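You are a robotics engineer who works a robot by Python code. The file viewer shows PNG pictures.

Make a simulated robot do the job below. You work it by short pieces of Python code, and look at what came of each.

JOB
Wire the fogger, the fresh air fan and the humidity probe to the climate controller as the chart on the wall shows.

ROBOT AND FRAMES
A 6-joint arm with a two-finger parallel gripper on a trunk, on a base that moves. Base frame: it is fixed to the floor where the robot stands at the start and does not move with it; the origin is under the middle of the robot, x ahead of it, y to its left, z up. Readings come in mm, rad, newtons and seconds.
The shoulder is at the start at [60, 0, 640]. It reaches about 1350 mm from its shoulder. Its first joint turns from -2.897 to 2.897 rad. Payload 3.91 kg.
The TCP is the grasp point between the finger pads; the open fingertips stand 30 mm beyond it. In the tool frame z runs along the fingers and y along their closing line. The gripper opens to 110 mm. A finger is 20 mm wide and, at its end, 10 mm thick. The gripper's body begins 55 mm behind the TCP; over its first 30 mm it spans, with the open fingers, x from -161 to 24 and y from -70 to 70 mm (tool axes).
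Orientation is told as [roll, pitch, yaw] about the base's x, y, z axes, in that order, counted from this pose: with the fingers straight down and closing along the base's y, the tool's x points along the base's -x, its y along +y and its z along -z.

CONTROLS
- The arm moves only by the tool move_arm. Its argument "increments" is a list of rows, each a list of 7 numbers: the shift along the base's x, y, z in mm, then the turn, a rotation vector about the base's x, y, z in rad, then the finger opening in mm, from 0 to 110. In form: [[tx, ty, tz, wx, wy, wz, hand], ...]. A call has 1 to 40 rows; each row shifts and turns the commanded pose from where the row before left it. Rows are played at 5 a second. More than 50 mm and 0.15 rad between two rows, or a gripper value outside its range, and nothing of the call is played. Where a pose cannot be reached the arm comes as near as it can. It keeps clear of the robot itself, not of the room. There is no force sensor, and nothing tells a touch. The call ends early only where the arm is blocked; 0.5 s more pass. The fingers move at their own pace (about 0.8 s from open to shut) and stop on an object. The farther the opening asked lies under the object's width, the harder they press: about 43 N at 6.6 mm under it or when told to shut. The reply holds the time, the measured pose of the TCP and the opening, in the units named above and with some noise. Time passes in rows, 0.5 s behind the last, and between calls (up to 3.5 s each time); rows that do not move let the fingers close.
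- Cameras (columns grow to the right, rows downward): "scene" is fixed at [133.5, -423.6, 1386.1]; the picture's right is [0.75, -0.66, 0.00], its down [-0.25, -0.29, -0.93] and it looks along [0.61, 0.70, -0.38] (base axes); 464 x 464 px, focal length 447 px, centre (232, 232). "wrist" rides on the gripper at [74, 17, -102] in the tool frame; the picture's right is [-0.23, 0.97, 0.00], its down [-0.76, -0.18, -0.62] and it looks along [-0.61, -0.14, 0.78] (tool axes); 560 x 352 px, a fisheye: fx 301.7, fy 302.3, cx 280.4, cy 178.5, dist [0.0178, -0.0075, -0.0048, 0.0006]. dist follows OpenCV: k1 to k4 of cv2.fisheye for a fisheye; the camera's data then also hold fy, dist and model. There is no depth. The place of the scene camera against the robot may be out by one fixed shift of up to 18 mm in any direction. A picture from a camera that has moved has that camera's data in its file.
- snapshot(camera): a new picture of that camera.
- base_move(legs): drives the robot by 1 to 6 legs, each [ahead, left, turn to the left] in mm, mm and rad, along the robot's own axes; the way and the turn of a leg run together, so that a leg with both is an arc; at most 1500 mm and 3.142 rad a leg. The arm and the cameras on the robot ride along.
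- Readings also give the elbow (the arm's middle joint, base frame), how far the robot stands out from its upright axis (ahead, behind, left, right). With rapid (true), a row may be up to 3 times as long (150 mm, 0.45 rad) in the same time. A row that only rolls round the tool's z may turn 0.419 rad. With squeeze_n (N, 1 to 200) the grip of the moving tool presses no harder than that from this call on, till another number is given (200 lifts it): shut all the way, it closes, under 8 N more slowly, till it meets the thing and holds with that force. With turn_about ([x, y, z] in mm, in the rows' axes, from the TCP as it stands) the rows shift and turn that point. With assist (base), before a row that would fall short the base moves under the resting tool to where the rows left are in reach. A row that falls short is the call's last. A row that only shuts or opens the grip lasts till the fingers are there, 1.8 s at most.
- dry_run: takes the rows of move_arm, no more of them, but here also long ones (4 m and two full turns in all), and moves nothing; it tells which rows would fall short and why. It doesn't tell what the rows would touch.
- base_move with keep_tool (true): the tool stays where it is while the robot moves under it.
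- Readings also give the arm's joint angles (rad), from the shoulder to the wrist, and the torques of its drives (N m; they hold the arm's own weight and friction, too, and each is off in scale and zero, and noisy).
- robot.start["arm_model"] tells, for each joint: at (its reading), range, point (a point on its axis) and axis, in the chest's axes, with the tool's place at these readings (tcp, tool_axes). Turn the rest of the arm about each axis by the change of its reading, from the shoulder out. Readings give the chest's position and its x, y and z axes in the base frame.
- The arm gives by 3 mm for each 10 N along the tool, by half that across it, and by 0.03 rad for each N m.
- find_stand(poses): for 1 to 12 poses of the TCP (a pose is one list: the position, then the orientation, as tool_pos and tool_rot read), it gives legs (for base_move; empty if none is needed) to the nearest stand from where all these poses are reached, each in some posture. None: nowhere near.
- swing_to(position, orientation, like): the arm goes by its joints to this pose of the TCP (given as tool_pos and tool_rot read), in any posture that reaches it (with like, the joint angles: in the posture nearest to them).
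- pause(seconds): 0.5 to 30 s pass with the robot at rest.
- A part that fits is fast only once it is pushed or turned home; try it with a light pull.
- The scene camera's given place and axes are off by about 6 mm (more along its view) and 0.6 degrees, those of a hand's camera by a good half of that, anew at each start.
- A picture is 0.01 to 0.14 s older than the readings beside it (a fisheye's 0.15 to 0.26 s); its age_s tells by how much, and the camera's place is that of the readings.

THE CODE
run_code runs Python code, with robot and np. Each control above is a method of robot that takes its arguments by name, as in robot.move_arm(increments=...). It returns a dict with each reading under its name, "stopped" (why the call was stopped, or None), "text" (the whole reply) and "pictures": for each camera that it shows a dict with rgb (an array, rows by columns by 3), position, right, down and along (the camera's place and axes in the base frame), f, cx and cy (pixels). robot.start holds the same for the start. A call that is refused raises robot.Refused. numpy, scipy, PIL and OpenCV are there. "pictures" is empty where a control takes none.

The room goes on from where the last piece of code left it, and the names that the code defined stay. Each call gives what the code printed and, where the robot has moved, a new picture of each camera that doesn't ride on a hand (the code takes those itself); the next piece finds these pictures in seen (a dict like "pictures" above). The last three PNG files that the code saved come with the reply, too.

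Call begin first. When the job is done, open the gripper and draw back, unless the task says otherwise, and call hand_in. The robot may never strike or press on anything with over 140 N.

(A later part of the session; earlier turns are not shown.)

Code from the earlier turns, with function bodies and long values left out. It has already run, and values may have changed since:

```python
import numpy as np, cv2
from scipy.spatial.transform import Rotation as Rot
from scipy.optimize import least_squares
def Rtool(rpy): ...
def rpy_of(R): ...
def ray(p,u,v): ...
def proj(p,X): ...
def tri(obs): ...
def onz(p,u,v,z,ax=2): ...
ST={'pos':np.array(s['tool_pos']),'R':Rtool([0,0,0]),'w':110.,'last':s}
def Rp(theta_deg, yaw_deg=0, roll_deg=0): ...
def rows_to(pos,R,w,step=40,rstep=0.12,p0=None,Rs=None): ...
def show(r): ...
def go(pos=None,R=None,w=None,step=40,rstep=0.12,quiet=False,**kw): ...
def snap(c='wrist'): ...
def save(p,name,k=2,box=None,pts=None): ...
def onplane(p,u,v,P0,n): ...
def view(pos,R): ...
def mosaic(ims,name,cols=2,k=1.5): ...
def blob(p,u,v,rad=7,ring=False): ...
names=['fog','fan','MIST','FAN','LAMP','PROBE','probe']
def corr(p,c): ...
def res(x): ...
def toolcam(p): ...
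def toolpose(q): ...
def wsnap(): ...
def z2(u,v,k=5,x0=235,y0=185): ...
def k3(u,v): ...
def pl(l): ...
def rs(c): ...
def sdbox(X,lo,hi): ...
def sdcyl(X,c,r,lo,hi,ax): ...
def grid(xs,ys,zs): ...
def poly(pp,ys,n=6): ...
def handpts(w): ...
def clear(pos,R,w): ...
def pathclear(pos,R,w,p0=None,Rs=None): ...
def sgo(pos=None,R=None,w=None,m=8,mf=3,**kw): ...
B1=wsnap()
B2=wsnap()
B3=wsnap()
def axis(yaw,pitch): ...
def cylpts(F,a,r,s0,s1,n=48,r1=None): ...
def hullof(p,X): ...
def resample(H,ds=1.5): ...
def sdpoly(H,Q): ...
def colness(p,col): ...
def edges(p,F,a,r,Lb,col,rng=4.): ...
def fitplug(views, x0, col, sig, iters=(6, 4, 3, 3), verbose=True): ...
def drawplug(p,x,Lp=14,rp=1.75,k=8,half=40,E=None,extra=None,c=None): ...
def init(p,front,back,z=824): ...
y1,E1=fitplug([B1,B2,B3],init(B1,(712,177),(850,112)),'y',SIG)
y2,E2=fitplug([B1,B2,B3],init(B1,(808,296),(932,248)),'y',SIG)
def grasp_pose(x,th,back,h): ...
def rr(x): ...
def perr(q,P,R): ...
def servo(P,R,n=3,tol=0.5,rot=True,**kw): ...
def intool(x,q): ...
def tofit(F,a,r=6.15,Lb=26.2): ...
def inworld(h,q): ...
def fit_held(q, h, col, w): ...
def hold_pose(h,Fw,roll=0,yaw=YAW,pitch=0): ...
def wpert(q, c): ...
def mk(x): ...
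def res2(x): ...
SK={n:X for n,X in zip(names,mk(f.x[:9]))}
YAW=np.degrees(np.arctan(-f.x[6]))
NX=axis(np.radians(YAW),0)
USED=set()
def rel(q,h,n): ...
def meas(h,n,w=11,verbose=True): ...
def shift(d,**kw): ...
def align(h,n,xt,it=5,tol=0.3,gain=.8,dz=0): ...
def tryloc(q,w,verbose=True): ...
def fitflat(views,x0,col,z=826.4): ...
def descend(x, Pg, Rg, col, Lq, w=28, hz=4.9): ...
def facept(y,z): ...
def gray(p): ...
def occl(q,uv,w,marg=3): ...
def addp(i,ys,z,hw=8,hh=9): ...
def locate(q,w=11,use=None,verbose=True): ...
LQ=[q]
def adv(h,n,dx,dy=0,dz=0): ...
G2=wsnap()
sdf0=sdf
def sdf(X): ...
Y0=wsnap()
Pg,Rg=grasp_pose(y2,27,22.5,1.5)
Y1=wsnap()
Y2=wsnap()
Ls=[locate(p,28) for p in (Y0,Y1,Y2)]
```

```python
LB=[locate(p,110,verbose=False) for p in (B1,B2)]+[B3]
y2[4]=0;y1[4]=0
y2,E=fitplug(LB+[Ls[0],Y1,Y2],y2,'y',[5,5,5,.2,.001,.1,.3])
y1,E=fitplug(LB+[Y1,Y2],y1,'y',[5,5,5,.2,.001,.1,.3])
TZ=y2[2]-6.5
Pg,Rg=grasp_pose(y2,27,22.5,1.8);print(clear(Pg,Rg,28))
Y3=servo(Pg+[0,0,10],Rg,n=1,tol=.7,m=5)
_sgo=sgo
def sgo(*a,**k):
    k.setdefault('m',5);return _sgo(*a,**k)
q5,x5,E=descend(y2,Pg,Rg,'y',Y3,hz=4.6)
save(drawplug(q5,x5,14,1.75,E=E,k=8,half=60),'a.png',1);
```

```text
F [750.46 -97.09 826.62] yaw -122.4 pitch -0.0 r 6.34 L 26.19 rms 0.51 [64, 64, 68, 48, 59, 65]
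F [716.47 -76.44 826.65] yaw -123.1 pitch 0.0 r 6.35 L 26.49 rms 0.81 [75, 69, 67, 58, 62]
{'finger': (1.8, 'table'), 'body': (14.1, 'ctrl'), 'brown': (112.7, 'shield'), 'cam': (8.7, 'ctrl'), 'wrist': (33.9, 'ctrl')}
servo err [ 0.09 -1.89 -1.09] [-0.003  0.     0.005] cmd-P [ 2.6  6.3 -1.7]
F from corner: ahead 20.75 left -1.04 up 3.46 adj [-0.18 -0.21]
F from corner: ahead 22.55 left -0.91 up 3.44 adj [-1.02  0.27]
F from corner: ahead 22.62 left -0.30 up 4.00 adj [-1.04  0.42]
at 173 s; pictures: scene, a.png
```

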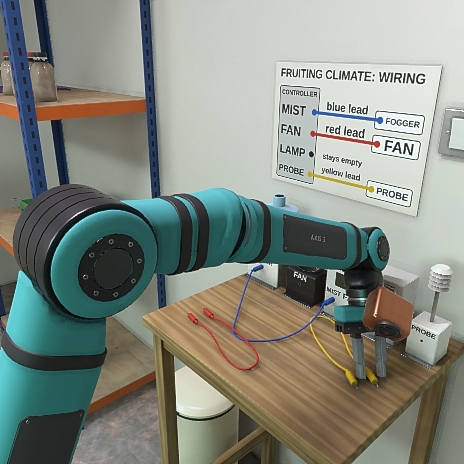

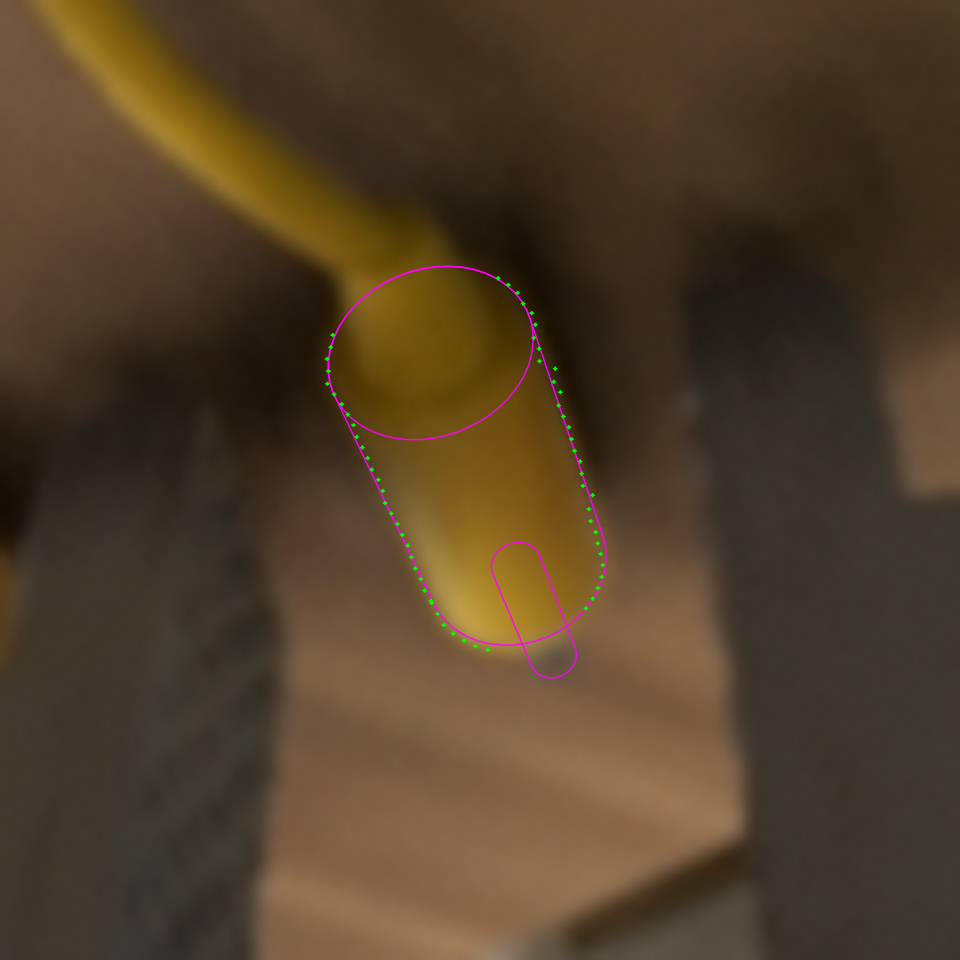

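```python
h5=intool(x5,q5);print(h5)
go(w=16);r=go(w=0)
go(ST['pos']+[-3,0,20],step=8);C7=wsnap()
h5=(h5[0],h5[1]*[1,0,1]);Hf,E=fit_held(C7,h5,'y',11)
H=(np.array([h5[0][0],-0.35,h5[0][2]]),h5[1])
P,R=hold_pose(H,[765,-85,868],yaw=-80);sgo(P,R,step=15,rstep=.08)
P,R=hold_pose(H,[790,-60,868],yaw=-35,roll=-8);sgo(P,R,step=15,rstep=.08)
P,R=hold_pose(H,SK['PROBE']-NX*50,roll=-14);sgo(P,R,step=15,rstep=.08)
D1=wsnap();H2,E2=fit_held(D1,H,'y',11)
q=locate(D1);print(rel(q,H,'PROBE'))
save(D1,'a.png',3,pts=proj(q,[SK[n] for n in names]))
mosaic([drawplug(toolcam(C7),tofit(*H),14,1.75,E=E),drawplug(toolcam(D1),tofit(*H),14,1.75,E=E2)],'m.png',2,1);
```

```text
(array([-11.982,  -0.194,  36.674]), array([-0.892,  0.005,  0.453]))
t 173.3 pos [766.6, -72.0, 852.4] rot [-0.003, -0.471, -2.14] w 15.6 stopped None | cmd [766.4 -68.9 850.9] q [-0.007, 0.309, 0.0, 1.627, -0.389, 1.482, 2.238]
t 173.9 pos [765.9, -73.7, 851.8] rot [-0.005, -0.471, -2.139] w 10.6 stopped None | cmd [766.4 -68.9 850.9] q [-0.005, 0.309, 0.0, 1.625, -0.389, 1.482, 2.236]
t 174.9 pos [762.3, -72.7, 872.9] rot [-0.003, -0.471, -2.139] w 10.6 stopped None | cmd [763.4 -68.9 870.9] q [-0.007, 0.295, 0.0, 1.607, -0.387, 1.511, 2.224]
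held shift [-0.307  1.125] rms 0.37 35
t 178.0 pos [760.8, -61.8, 896.2] rot [0.01, -0.464, -1.403] w 10.6 stopped None | cmd [760.6 -58.1 895.3] q [-0.04, 0.171, 0.0, 1.728, -0.492, 1.21, 1.611]
t 180.5 pos [769.4, -42.4, 897.9] rot [-0.149, -0.464, -0.545] w 11.0 stopped None | cmd [770. -41. 895.] q [-0.045, 0.113, 0.0, 1.803, -0.468, 0.963, 0.845]
t 182.8 pos [798.8, -36.4, 893.0] rot [-0.262, -0.447, 0.144] w 11.0 stopped None | cmd [800.1 -31.5 891.2] q [-0.007, 0.115, 0.0, 1.815, -0.295, 0.754, 0.094]
held shift [-0.24   0.748] rms 0.4 34
 loc ['FAN', 'LAMP', 'probe', -120, -132] [-1.04 -0.74 -0.27] [-0.3  0.1 -0.2] res [-0.  -0.   0.1 -0.2  0.2 -0.1 -0.4  0.3 -0.2  0.1]
(array([-52.844,  -7.255,   2.169]), array([ 1.   ,  0.   , -0.008]))
at 183 s; pictures: scene, a.png, m.png
```

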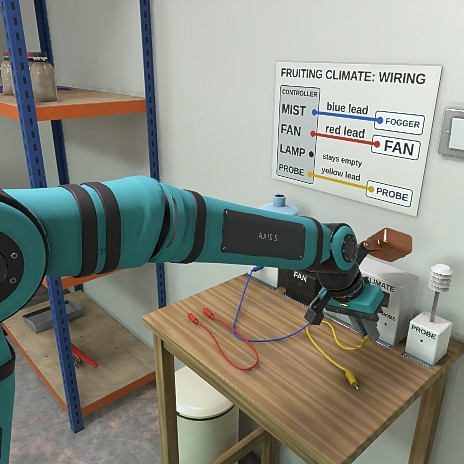

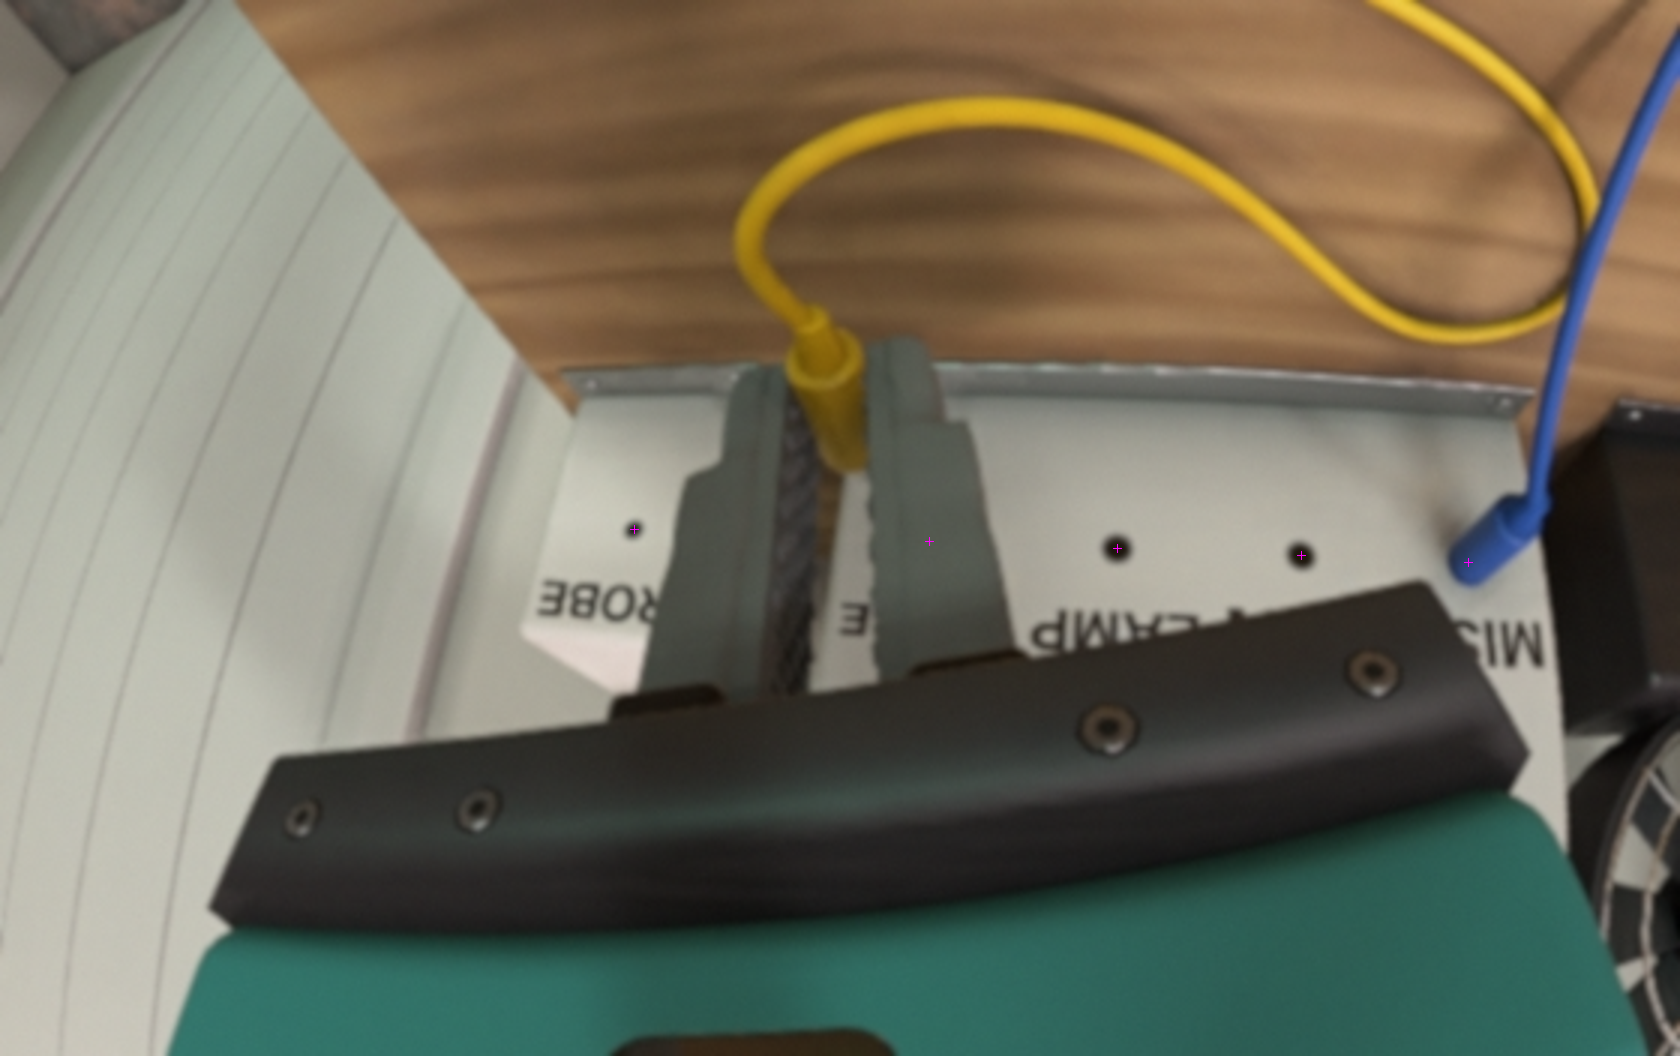

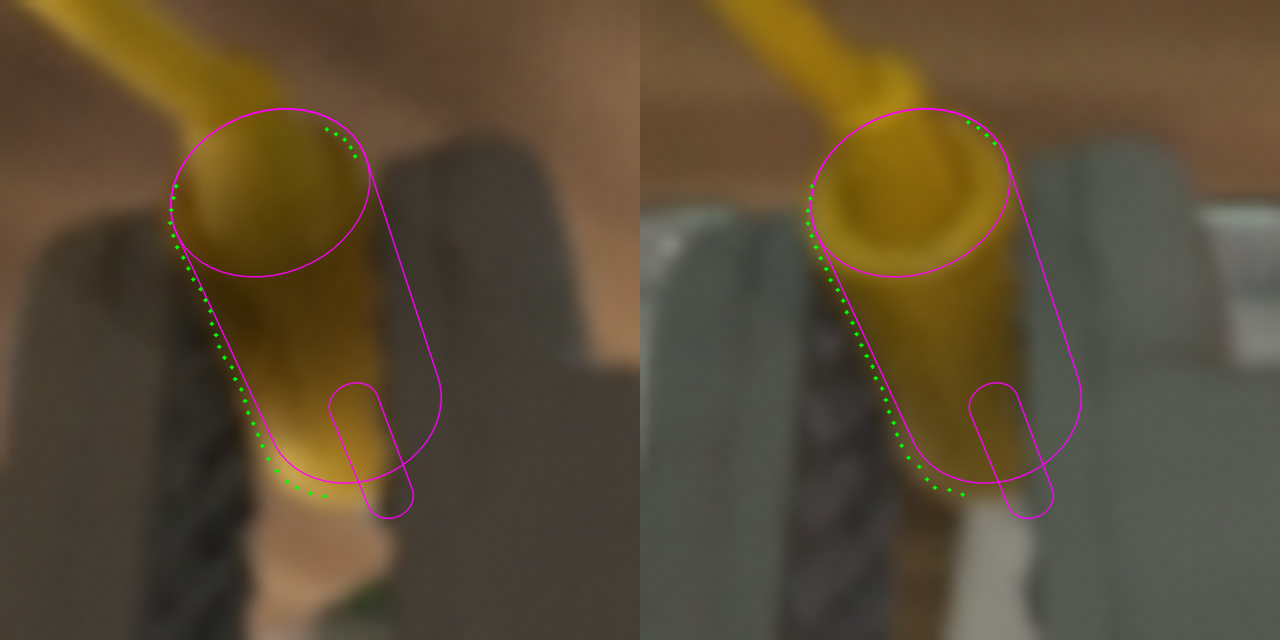

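```python
H=(np.array([H2[0][0],-0.42,H2[0][2]]),H[1])
def fixrot(h,q):
    P,R=toolpose(q);a=R@h[1];rv=np.cross(a,NX);M=Rot.from_rotvec(rv).as_matrix();F=ST['R']@h[0]
    go(ST['pos']+F-M@F,M@ST['R'],quiet=True)
fixrot(H,q)
d=rel(q,H,'PROBE')[0]
shift([-28-d[0],-d[1],-d[2]],step=10)
q,d=align(H,'PROBE',-20,it=4,tol=.35);LQ[0]=q
print(clear(*toolpose(q),11))
for i in range(3):
    q,d=adv(H,'PROBE',2.5,-d[1]*.6,-d[2]*.6)
H3,E=fit_held(q,H,'y',11)
save(drawplug(q,inworld(H,q),14,1.75,E=E,half=60,extra=[hullof(q,cylpts(SK['PROBE'],NX,2.2,0,.1))]),'a.png',1);
```

```text
PROBE rel [-27.93   0.46  -0.53] yaw 0.11 pitch -0.05 cmd [824.6 -23.8 888.1]
PROBE rel [-20.85  -0.23   0.  ] yaw -0.01 pitch -0.18 cmd [832.5 -24.  888.5]
{'finger': (21.7, 'ctrl'), 'body': (32.1, 'ctrl'), 'brown': (23.0, 'shield'), 'cam': (111.6, 'table'), 'wrist': (79.8, 'ctrl')}
PROBE rel [-18.51  -0.19  -0.48] lag [ 3.5  7.3 -1.6] yaw -0.06 pitch -0.14 tq [-0.33, -48.56, -0.84, -28.61, -0.38, -0.4, 0.04] w 11.0 (23.6, 'shield')
PROBE rel [-16.17  -0.09   0.08] lag [ 3.7  7.3 -1.8] yaw -0.06 pitch -0.12 tq [-0.01, -49.21, -0.01, -28.89, -0.43, -0.46, 0.1] w 11.0 (24.1, 'shield')
PROBE rel [-12.44   0.54   0.13] lag [ 2.5  6.8 -1.9] yaw 0.05 pitch -0.09 tq [-0.19, -49.86, -0.58, -27.93, -0.43, -0.33, -0.1] w 11.0 (24.7, 'shield')
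held shift [-0.109  0.234] rms 0.23 34
at 190 s; pictures: scene, a.png
```

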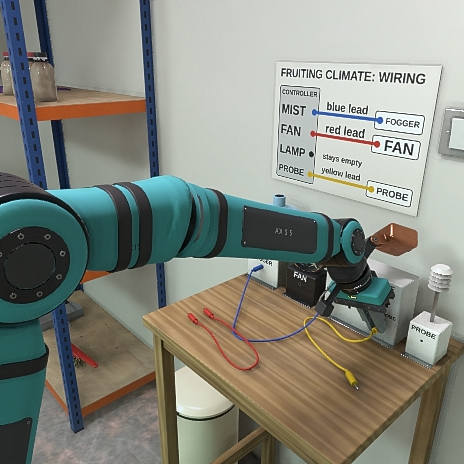

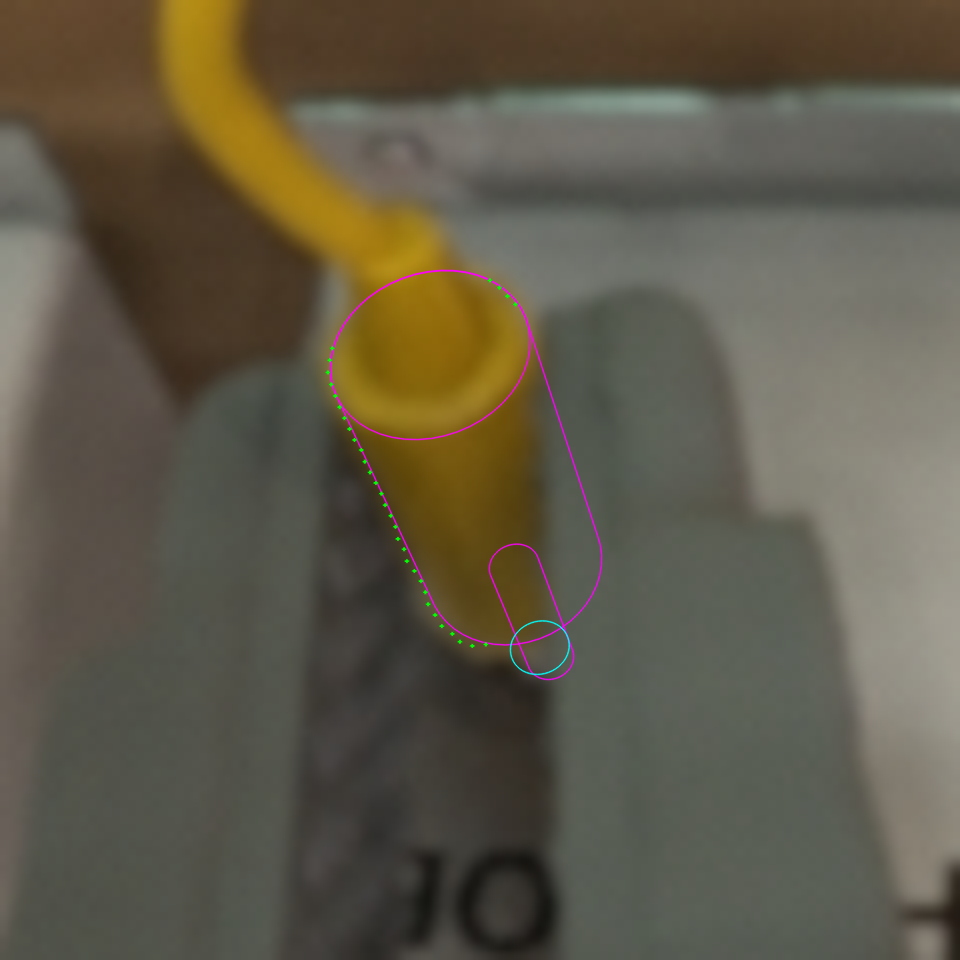

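```python
def push(h,n,q,d,lag0,maxn=6,maxlag=4.5,step=2.2):
    for i in range(maxn):
        q,d=adv(h,n,step,-d[1]*.3,-d[2]*.3)
        if (ST['pos']-toolpose(q)[0])@NX-lag0>maxlag: break
    return q,d
q,d=push(H,'PROBE',q,d,3.2,maxn=4,maxlag=3)
H3,E=fit_held(q,H,'y',11)
save(drawplug(q,inworld(H,q),14,1.75,E=E,half=60,extra=[hullof(q,cylpts(SK['PROBE'],NX,2.2,0,.1))]),'a.png',1);
```

```text
PROBE rel [-11.15  -0.05  -0.67] lag [ 3.3  7.2 -1.3] yaw -0.04 pitch -0.36 tq [0.24, -50.39, -0.31, -30.38, -0.4, -0.85, 0.0] w 11.0 (25.5, 'shield')
PROBE rel [-8.79 -0.17 -1.03] lag [ 3.1  7.3 -0.8] yaw -0.09 pitch -0.42 tq [0.01, -53.55, -0.25, -33.83, -0.59, -1.39, 0.14] w 11.0 (25.4, 'shield')
PROBE rel [-6.45 -0.11 -1.06] lag [ 2.9  7.2 -0.4] yaw -0.20 pitch -0.44 tq [-1.24, -53.2, -0.82, -33.59, -0.49, -1.35, 0.0] w 11.0 (25.6, 'shield')
PROBE rel [-4.68 -0.18 -1.12] lag [ 3.3  7.3 -0.1] yaw -0.21 pitch -0.52 tq [-0.18, -52.7, -0.58, -34.93, -0.61, -1.72, 0.07] w 11.0 (26.2, 'ctrl')
held shift [-0.043  0.467] rms 0.36 34
at 194 s; pictures: scene, a.png
```

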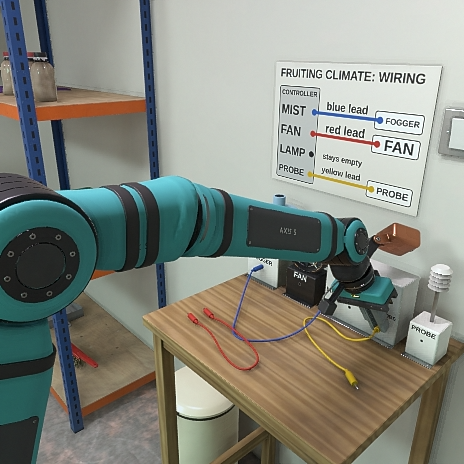

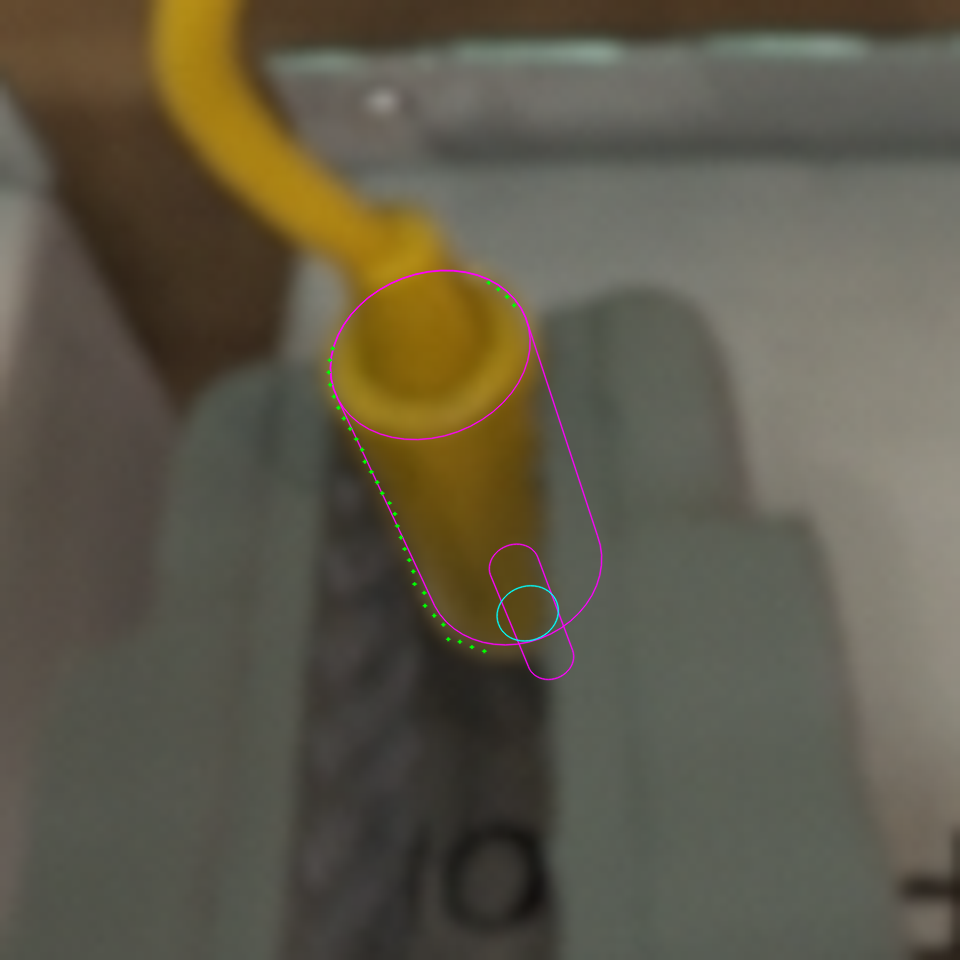

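```python
q,d=adv(H,'PROBE',1,0,-1.8)
for i in range(5):
    d0=d[0];q,d=adv(H,'PROBE',2,0,0)
    if d[0]>-1.5 and d[0]-d0<.4: break
```

```text
PROBE rel [-4.67 -0.17 -1.11] lag [ 4.4  7.3 -1.8] yaw -0.15 pitch -0.27 tq [-0.99, -50.9, -0.44, -33.3, -0.47, -1.42, 0.0] w 11.0 (24.0, 'ctrl')
PROBE rel [-3.39 -0.18 -1.1 ] lag [ 5.   7.3 -1.9] yaw -0.23 pitch -0.50 tq [-0.49, -49.29, -0.23, -35.1, -0.48, -2.07, 0.04] w 11.0 (26.0, 'ctrl')
PROBE rel [-0.5  -0.26 -1.1 ] lag [ 4.2  7.5 -1.9] yaw -0.07 pitch -0.41 tq [-0.96, -53.02, -0.52, -33.39, -0.55, -1.67, 0.0] w 11.0 (25.8, 'ctrl')
PROBE rel [ 1.04 -0.23 -1.16] lag [ 4.6  7.4 -1.8] yaw -0.25 pitch -0.42 tq [-0.62, -51.66, -0.19, -35.33, -0.67, -2.09, 0.07] w 11.0 (26.0, 'ctrl')
PROBE rel [ 1.33 -0.22 -1.07] lag [ 6.2  7.3 -2. ] yaw -0.30 pitch -0.63 tq [-1.63, -49.69, -0.15, -39.15, -0.6, -3.12, 0.05] w 11.0 (25.8, 'ctrl')
at 199 s; pictures: scene
```

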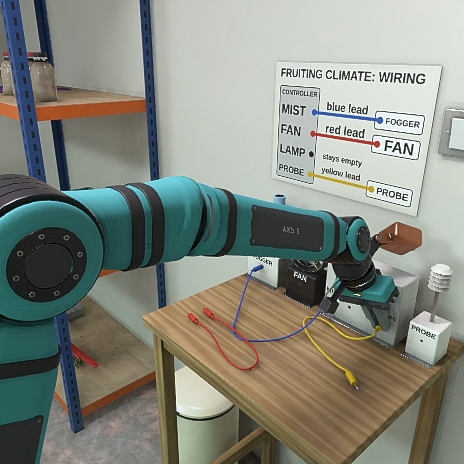

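```python
q,d=adv(H,'PROBE',1.2,0,0)
lagx=(ST['pos']-toolpose(q)[0])@NX
q,d=adv(H,'PROBE',-(lagx-0.5),0,0)
q,d=adv(H,'PROBE',2.0,0,0)
go(w=28);go()
go(ST['pos']-ST['R'][:,2]*20,step=8)
USED.add('PROBE')
sgo(ST['pos']+[-20,0,20],step=12,mf=0)
sgo([740,-60,930],Rp(27,-35),w=90);G2=wsnap()
Lq=locate(G2,90)
save(G2,'a.png',3);save(drawplug(Lq,tofit(SK['PROBE'],NX),0.1,1.75),'b.png',1);
```

```text
PROBE rel [ 1.37 -0.26 -1.08] lag [ 7.2  7.3 -2.1] yaw -0.36 pitch -0.96 tq [-1.61, -49.02, -0.6, -41.61, -0.72, -3.84, 0.13] w 11.0 (25.7, 'ctrl')
PROBE rel [ 1.36 -0.32 -1.2 ] lag [ 1.1  7.6 -1.5] yaw -0.02 pitch 0.20 tq [-1.02, -54.96, -0.14, -28.47, -0.33, 0.0, -0.03] w 11.0 (25.3, 'ctrl')
PROBE rel [ 1.37 -0.29 -1.16] lag [ 2.9  7.5 -1.7] yaw -0.10 pitch -0.13 tq [-0.82, -52.72, -0.3, -31.61, -0.46, -1.04, -0.03] w 11.0 (26.4, 'ctrl')
t 203.2 pos [852.6, -27.4, 890.0] rot [-0.268, -0.452, 0.142] w 28.0 stopped None | cmd [854.3 -23.2 887.7] q [-0.019, 0.202, 0.0, 1.71, -0.305, 0.77, 0.11]
t 203.5 pos [852.7, -27.5, 889.6] rot [-0.268, -0.452, 0.142] w 28.0 stopped None | cmd [854.3 -23.2 887.7] q [-0.019, 0.202, 0.0, 1.71, -0.305, 0.77, 0.11]
t 204.6 pos [844.7, -22.5, 907.2] rot [-0.268, -0.452, 0.142] w 28.0 stopped None | cmd [845.  -19.1 904.9] q [-0.026, 0.182, 0.0, 1.705, -0.302, 0.796, 0.108]
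t 205.7 pos [823.9, -24.4, 927.9] rot [-0.268, -0.452, 0.142] w 28.0 stopped None | cmd [825.  -19.1 924.9] q [-0.026, 0.14, 0.0, 1.721, -0.295, 0.822, 0.098]
t 207.3 pos [736.6, -62.4, 931.2] rot [0.008, -0.471, -0.614] w 89.6 stopped None | cmd [740. -60. 930.] q [0.019, 0.023, 0.0, 1.843, -0.321, 0.897, 0.747]
 loc ['FAN', 'LAMP', 'probe', 63, 50, 38, 22, 8, -96, -108, -120, -132] [-0.21 -0.38 -0.16] [-0.4  0.   0.1] res [-0.1  0.1 -0.2  0.2  0.3  0.2  0.1 -0.4  0.1 -0.1  0.  -0.   0.1 -0.  -0.1  0.1 -0.4 -0.   0.  -0.1 -0.2  0.   0.1  0. ]
at 208 s; pictures: scene, a.png, b.png
```

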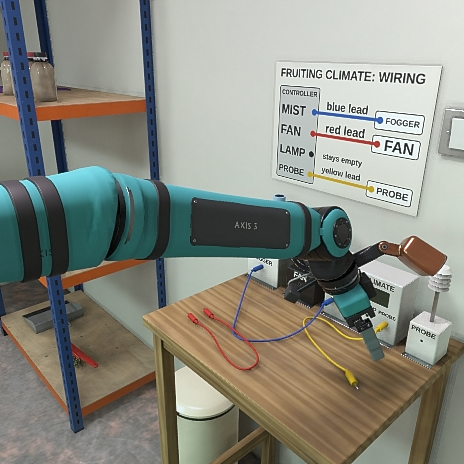

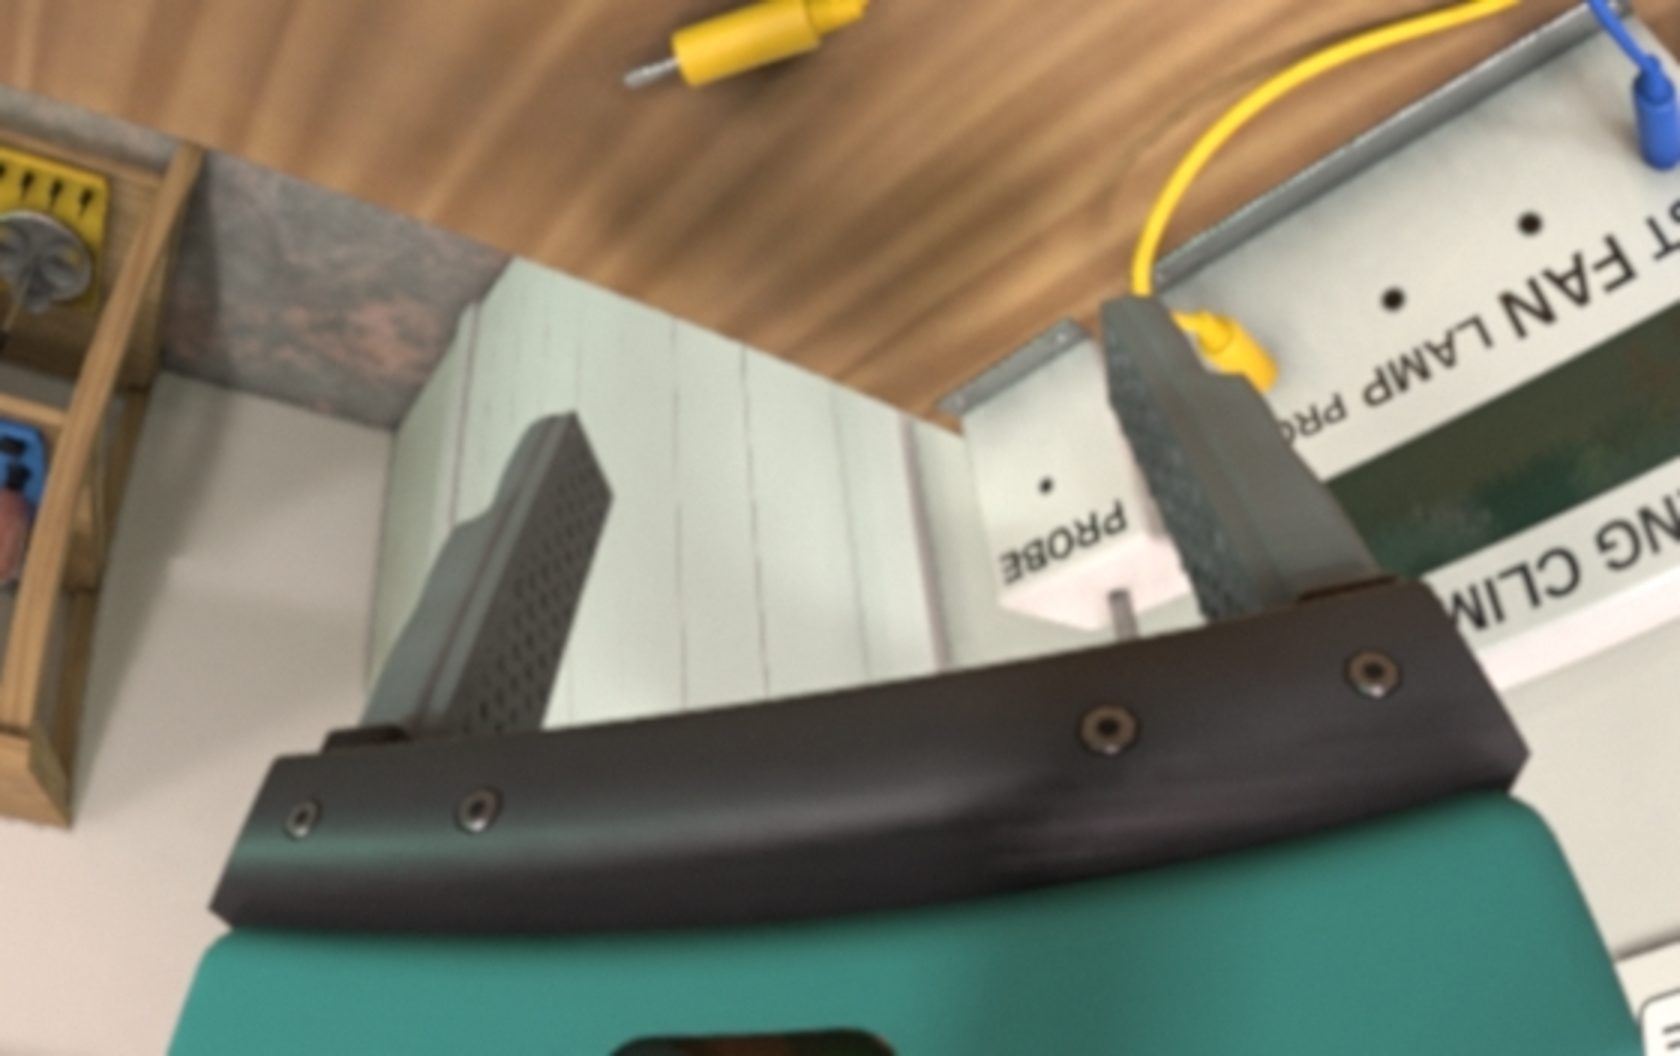

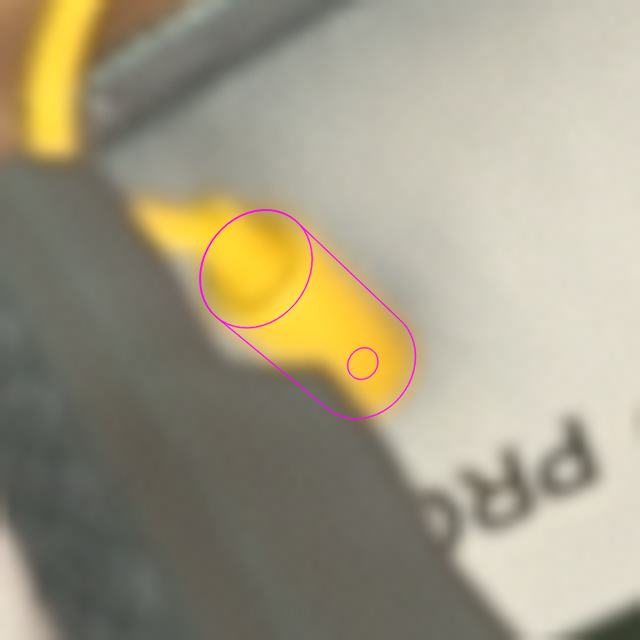

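```python
for th,back in ((30,22),(35,21),(40,20)):
    print(th,clear(*grasp_pose(y1,th,back,1.5),28))
    for roll in (25,30,35):
        R=Rp(th,YAW,roll);Ft=np.array([10,0,30])+Rp(th).T@[back,0,4.8]
        print('   ',roll,clear(SK['probe']+NX*1-R@Ft,R,11))
sgo([705,-55,915],Rp(30,-65),w=28);Y0=wsnap()
Pg,Rg=grasp_pose(y1,35,21,1.5)
sgo(Pg+[0,0,55],Rg);Y1=wsnap()
sgo(Pg+[0,0,22],Rg);Y2=wsnap()
Ls=[locate(p,28) for p in (Y0,Y1,Y2)]
save(Y2,'b.png',3)
mosaic([drawplug(p,y1,14,1.75,k=6) for p in [Lq]+Ls],'m.png',2,1);
```

```text
30 {'finger': (1.5, 'table'), 'body': (28.7, 'plug_PROBE'), 'brown': (143.7, 'shield'), 'cam': (38.8, 'ctrl'), 'wrist': (49.5, 'ctrl')}
    25 {'finger': (2.9, 'prb'), 'body': (23.8, 'shield'), 'brown': (17.6, 'shield'), 'cam': (107.8, 'table'), 'wrist': (71.5, 'shield')}
    30 {'finger': (2.9, 'prb'), 'body': (28.3, 'shield'), 'brown': (29.7, 'shield'), 'cam': (105.2, 'table'), 'wrist': (76.7, 'shield')}
    35 {'finger': (2.9, 'prb'), 'body': (33.6, 'shield'), 'brown': (33.9, 'wall'), 'cam': (102.1, 'table'), 'wrist': (82.5, 'shield')}
35 {'finger': (1.5, 'table'), 'body': (22.7, 'plug_PROBE'), 'brown': (135.5, 'ctrl'), 'cam': (35.5, 'plug_MIST'), 'wrist': (37.4, 'ctrl')}
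    25 {'finger': (2.8, 'prb'), 'body': (31.5, 'shield'), 'brown': (16.5, 'shield'), 'cam': (97.5, 'table'), 'wrist': (80.7, 'shield')}
    30 {'finger': (2.8, 'prb'), 'body': (35.4, 'shield'), 'brown': (28.8, 'shield'), 'cam': (95.3, 'table'), 'wrist': (85.1, 'shield')}
    35 {'finger': (2.8, 'prb'), 'body': (40.1, 'shield'), 'brown': (40.0, 'shield'), 'cam': (92.7, 'table'), 'wrist': (90.2, 'shield')}
40 {'finger': (1.5, 'table'), 'body': (17.4, 'plug_PROBE'), 'brown': (126.8, 'ctrl'), 'cam': (24.4, 'plug_MIST'), 'wrist': (26.1, 'ctrl')}
    25 {'finger': (2.8, 'prb'), 'body': (39.2, 'shield'), 'brown': (16.0, 'shield'), 'cam': (86.7, 'table'), 'wrist': (89.7, 'shield')}
    30 {'finger': (2.8, 'prb'), 'body': (42.5, 'shield'), 'brown': (28.4, 'shield'), 'cam': (85.0, 'table'), 'wrist': (93.5, 'shield')}
    35 {'finger': (2.8, 'prb'), 'body': (46.7, 'shield'), 'brown': (40.4, 'shield'), 'cam': (83.0, 'table'), 'wrist': (97.8, 'shield')}
t 209.2 pos [702.7, -59.0, 917.9] rot [0.008, -0.521, -1.138] w 27.8 stopped None | cmd [705. -55. 915.] q [-0.056, 0.028, 0.0, 1.873, -0.546, 1.087, 1.414]
t 212.1 pos [730.7, -55.1, 909.1] rot [0.008, -0.605, -2.15] w 27.8 stopped None | cmd [732.9 -51.3 906.9] q [-0.058, 0.255, 0.0, 1.621, -0.482, 1.637, 2.267]
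t 213.4 pos [729.7, -56.2, 876.5] rot [0.005, -0.605, -2.147] w 27.8 stopped None | cmd [732.9 -51.3 873.9] q [-0.058, 0.267, 0.0, 1.665, -0.48, 1.587, 2.29]
 loc ['LAMP', 'probe', -40, -50, -96, -108, -120, -132] [ 0.17 -0.29 -1.05] [0.2 0.3 0.1] res [-0.  -0.   0.5 -0.4 -0.5  0.5 -0.5  0.1  0.1 -0.2  0.2 -0.1 -0.   0.2  0.  -0. ]
 nothing seen
 nothing seen
at 214 s; pictures: scene, b.png, m.png
```

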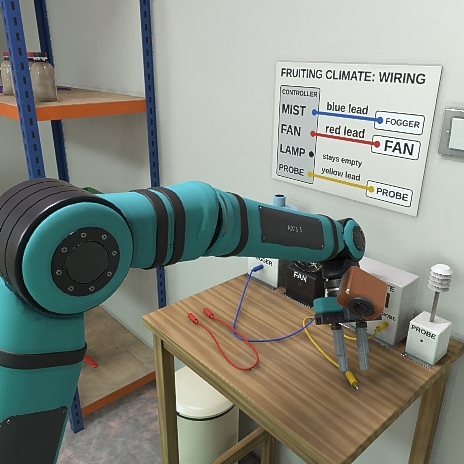

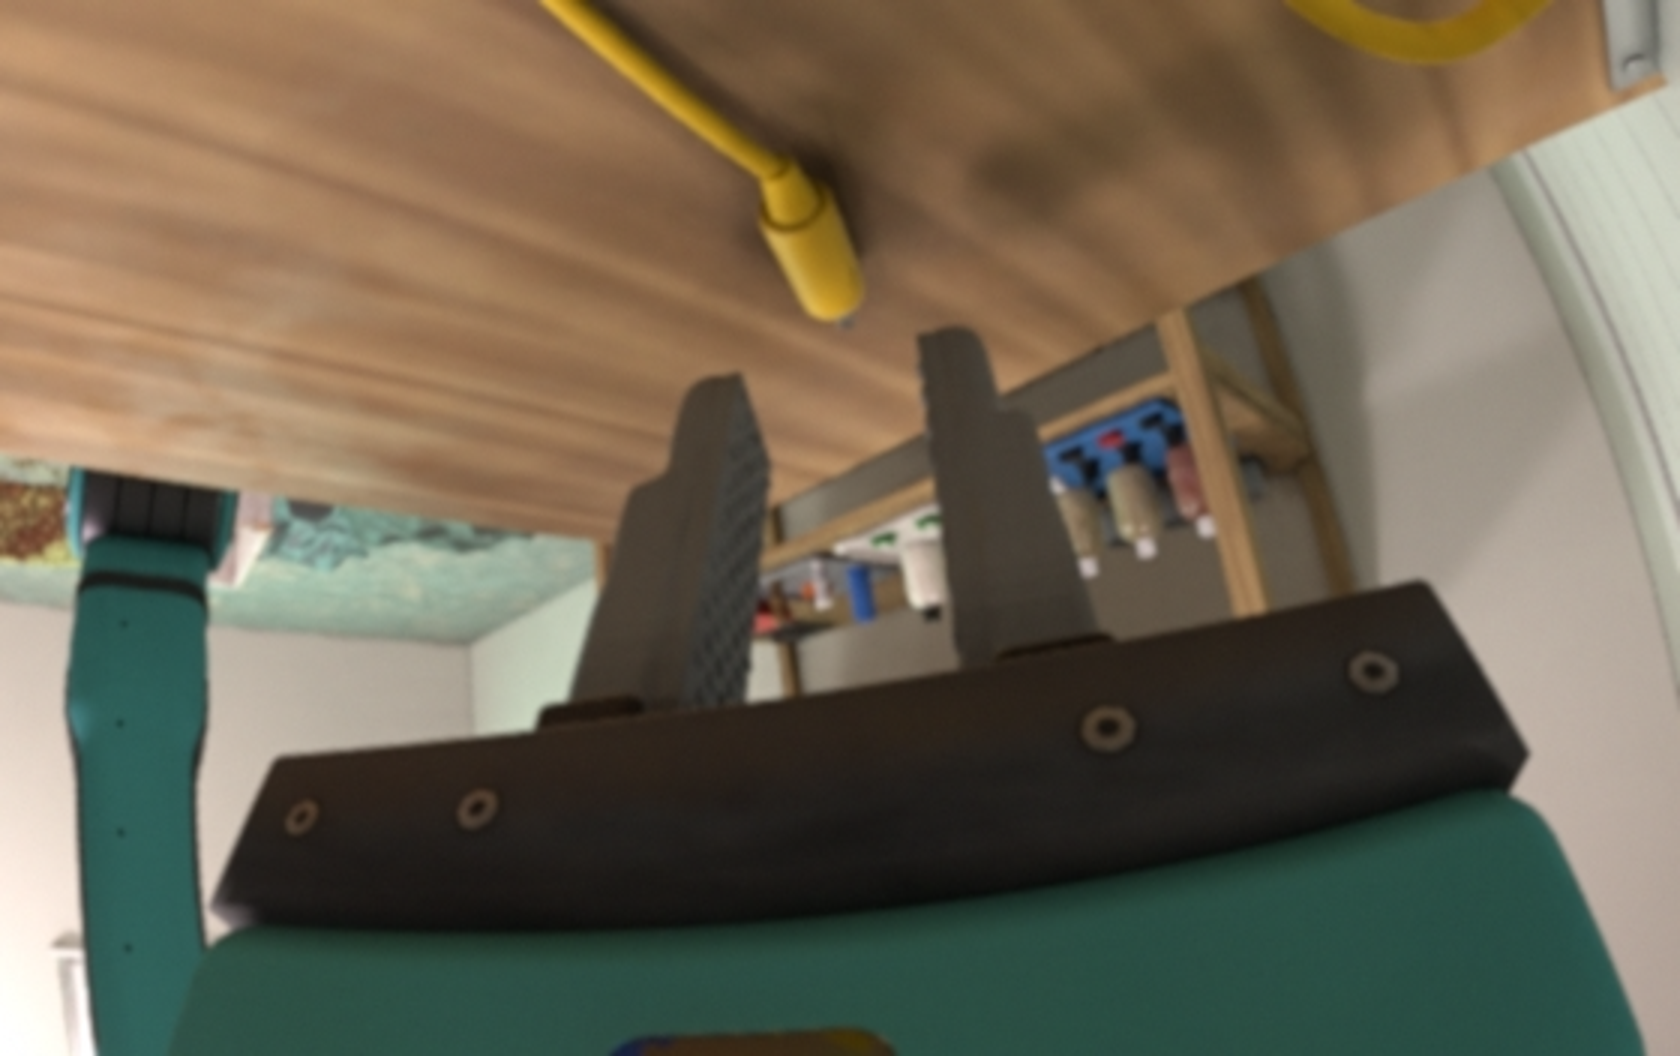

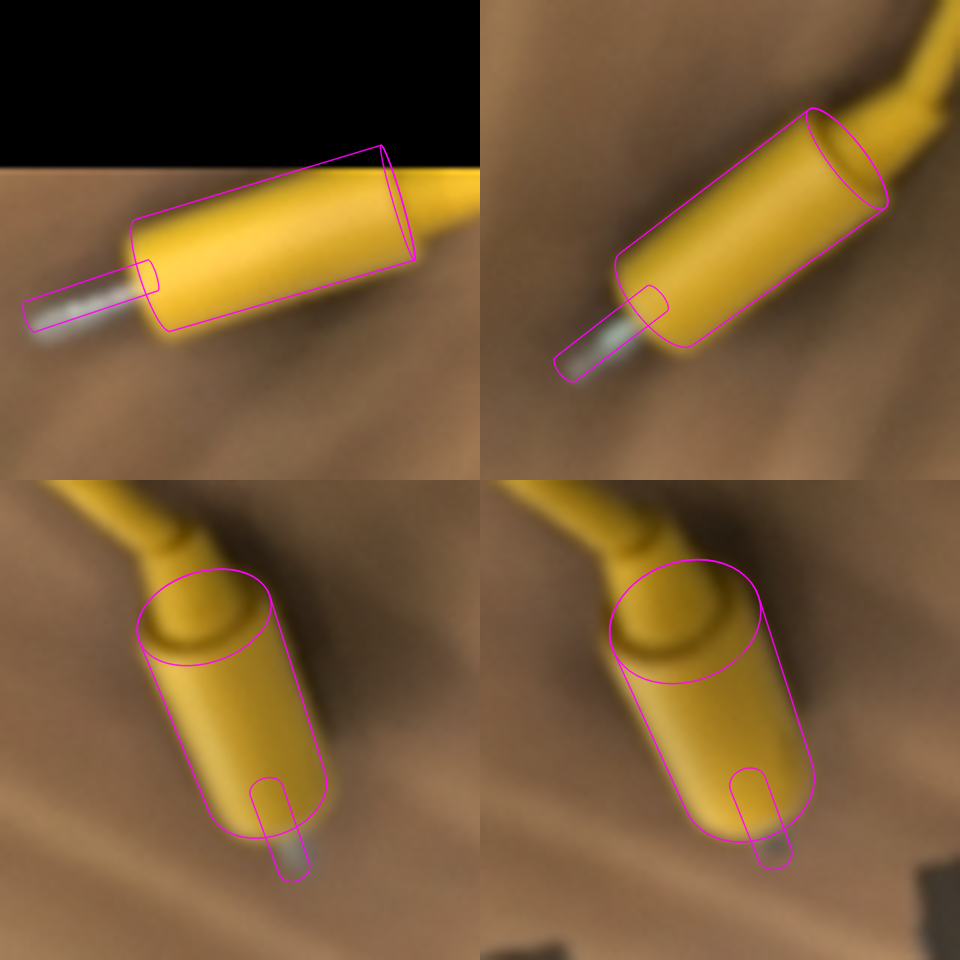

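```python
y1,E=fitplug([Lq,Ls[0],Y1,Y2],y1,'y',[5,5,.3,.2,.001,.1,.3])
TZ=y1[2]-6.5
Pg,Rg=grasp_pose(y1,35,21,1.6);print(clear(Pg,Rg,28))
sgo(ST['pos']+[0,0,-8],Rg,quiet=True)
Y3=servo(Pg+[0,0,10],Rg,n=1,tol=.7)
q5,x5,E=descend(y1,Pg,Rg,'y',Y3,hz=4.6)
save(drawplug(q5,x5,14,1.75,E=E,k=8,half=60),'a.png',1);
```

```text
F [716.89 -76.61 827.14] yaw -121.2 pitch -0.0 r 6.26 L 26.51 rms 0.63 [49, 63, 61, 62]
{'finger': (1.6, 'table'), 'body': (22.8, 'plug_PROBE'), 'brown': (135.2, 'ctrl'), 'cam': (35.2, 'plug_MIST'), 'wrist': (40.7, 'ctrl')}
servo err [-1.04 -1.44 -0.48] [0.004 0.001 0.001] cmd-P [ 4.2  5.9 -2.9]
F from corner: ahead 19.59 left -0.89 up 3.19 adj [-1.4  -0.54]
F from corner: ahead 19.43 left -0.07 up 4.71 adj [-0.08  0.23]
at 218 s; pictures: scene, a.png
```

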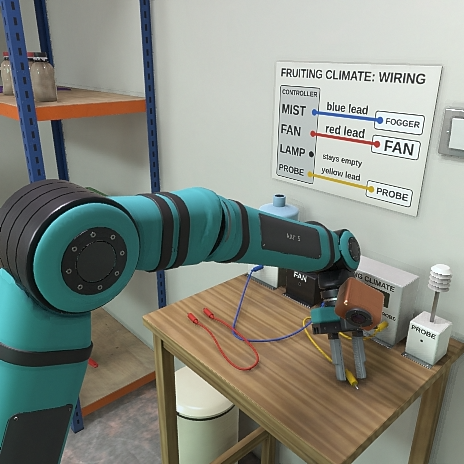

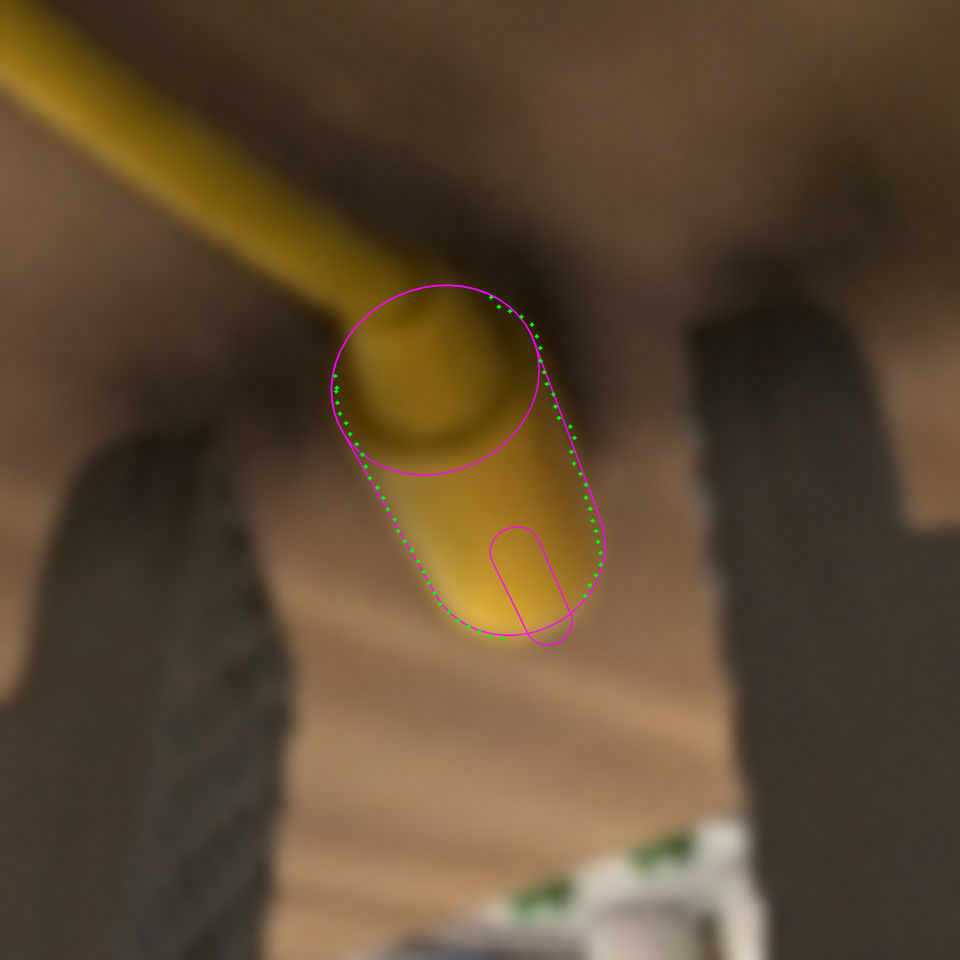

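```python
a=axis(y1[3],0)
def recheck(x,col):
    q=wsnap();a=axis(x[3],0);P,R=toolpose(q);ny=np.cross([0,0,1],a);xi=x.copy()
    for rng in (5,4,3):
        E=edges(q,xi[:3],a,x[5],x[6],col,rng)
        f=least_squares(lambda c:sdpoly(hullof(q,cylpts(x[:3]+c[0]*ny+[0,0,c[1]],a,x[5],-x[6],0)),E),[0,0],loss='soft_l1',f_scale=.5)
        xi=x.copy();xi[:3]=x[:3]+f.x[0]*ny+[0,0,f.x[1]]
    v=xi[:3]-(P+R@[10,0,30]);print('F from corner: ahead %.2f left %.2f up %.2f'%(v@a,v@ny,v[2]),'adj',f.x.round(2));return q,xi,E
go(ST['pos']-a*1.5,quiet=True);q5,x5,E=recheck(y1,'y')
h5=intool(x5,q5);print(h5)
go(w=16);r=go(w=0)
go(ST['pos']+[0,0,20],step=8);C7=wsnap()
h5=(h5[0],h5[1]*[1,0,1]);Hf,E=fit_held(C7,h5,'y',11)
H=(np.array([h5[0][0],-0.4,h5[0][2]]),h5[1])
P,R=hold_pose(H,[735,-95,868],yaw=-75);sgo(P,R,step=15,rstep=.08)
P,R=hold_pose(H,[770,-110,868],yaw=-25,roll=15);sgo(P,R,step=15,rstep=.08)
P,R=hold_pose(H,SK['probe']-NX*50+[0,6,0],roll=30);sgo(P,R,step=15,rstep=.08)
D1=wsnap();H2,E2=fit_held(D1,H,'y',11)
q=locate(D1);print(rel(q,H,'probe'))
save(D1,'a.png',3,pts=proj(q,[SK[n] for n in names]))
mosaic([drawplug(toolcam(C7),tofit(*H),14,1.75,E=E),drawplug(toolcam(D1),tofit(*H),14,1.75,E=E2)],'m.png',2,1);
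```

```text
F from corner: ahead 21.35 left -0.95 up 4.77 adj [-0.57  0.3 ]
(array([-10.189,  -0.958,  38.412]), array([-0.817, -0.001,  0.577]))
t 220.0 pos [734.2, -48.6, 851.4] rot [0.001, -0.616, -2.112] w 15.9 stopped None | cmd [735.8 -44.8 850.4] q [-0.072, 0.286, 0.0, 1.689, -0.492, 1.552, 2.293]
t 220.8 pos [734.4, -48.7, 851.8] rot [0.001, -0.607, -2.113] w 11.0 stopped None | cmd [735.8 -44.8 850.4] q [-0.07, 0.284, 0.0, 1.689, -0.487, 1.546, 2.292]
t 221.9 pos [733.9, -48.5, 871.9] rot [0.002, -0.606, -2.116] w 11.0 stopped None | cmd [735.8 -44.8 870.4] q [-0.07, 0.274, 0.0, 1.665, -0.487, 1.578, 2.278]
held shift [0.661 0.477] rms 0.38 32
t 225.2 pos [725.2, -70.7, 895.6] rot [0.012, -0.609, -1.309] w 11.0 stopped None | cmd [727.5 -65.5 893.5] q [-0.068, 0.099, 0.0, 1.848, -0.663, 1.141, 1.644]
t 228.1 pos [736.9, -106.5, 893.8] rot [0.326, -0.585, -0.619] w 11.0 stopped None | cmd [ 739.8 -102.8  892.7] q [0.175, -0.016, 0.0, 1.995, 0.131, 0.506, 0.253]
t 230.6 pos [796.3, -127.2, 888.1] rot [0.622, -0.518, -0.315] w 11.0 stopped None | cmd [ 799.3 -122.1  886.8] q [0.335, 0.154, 0.0, 1.841, 0.888, 0.866, -0.695]
held shift [ 0.136 -0.36 ] rms 0.38 32
 loc ['FAN', 'LAMP', 95, 82, 63, 50, 38, 22, 8, -40, -50] [0.03 0.22 1.14] [-0.2 -0.4  0.1] res [-0.7  0.7 -0.6  0.7  0.1 -0.1 -0.3 -0.5 -0.  -0.5  0.5 -0.1  0.4 -0.2  0.6 -0.1  0.7  0.   0.2 -0.   0.  -0.2]
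(array([-54.185,  -1.038,   1.427]), array([ 1.   ,  0.005, -0.003]))
at 231 s; pictures: scene, a.png, m.png
```

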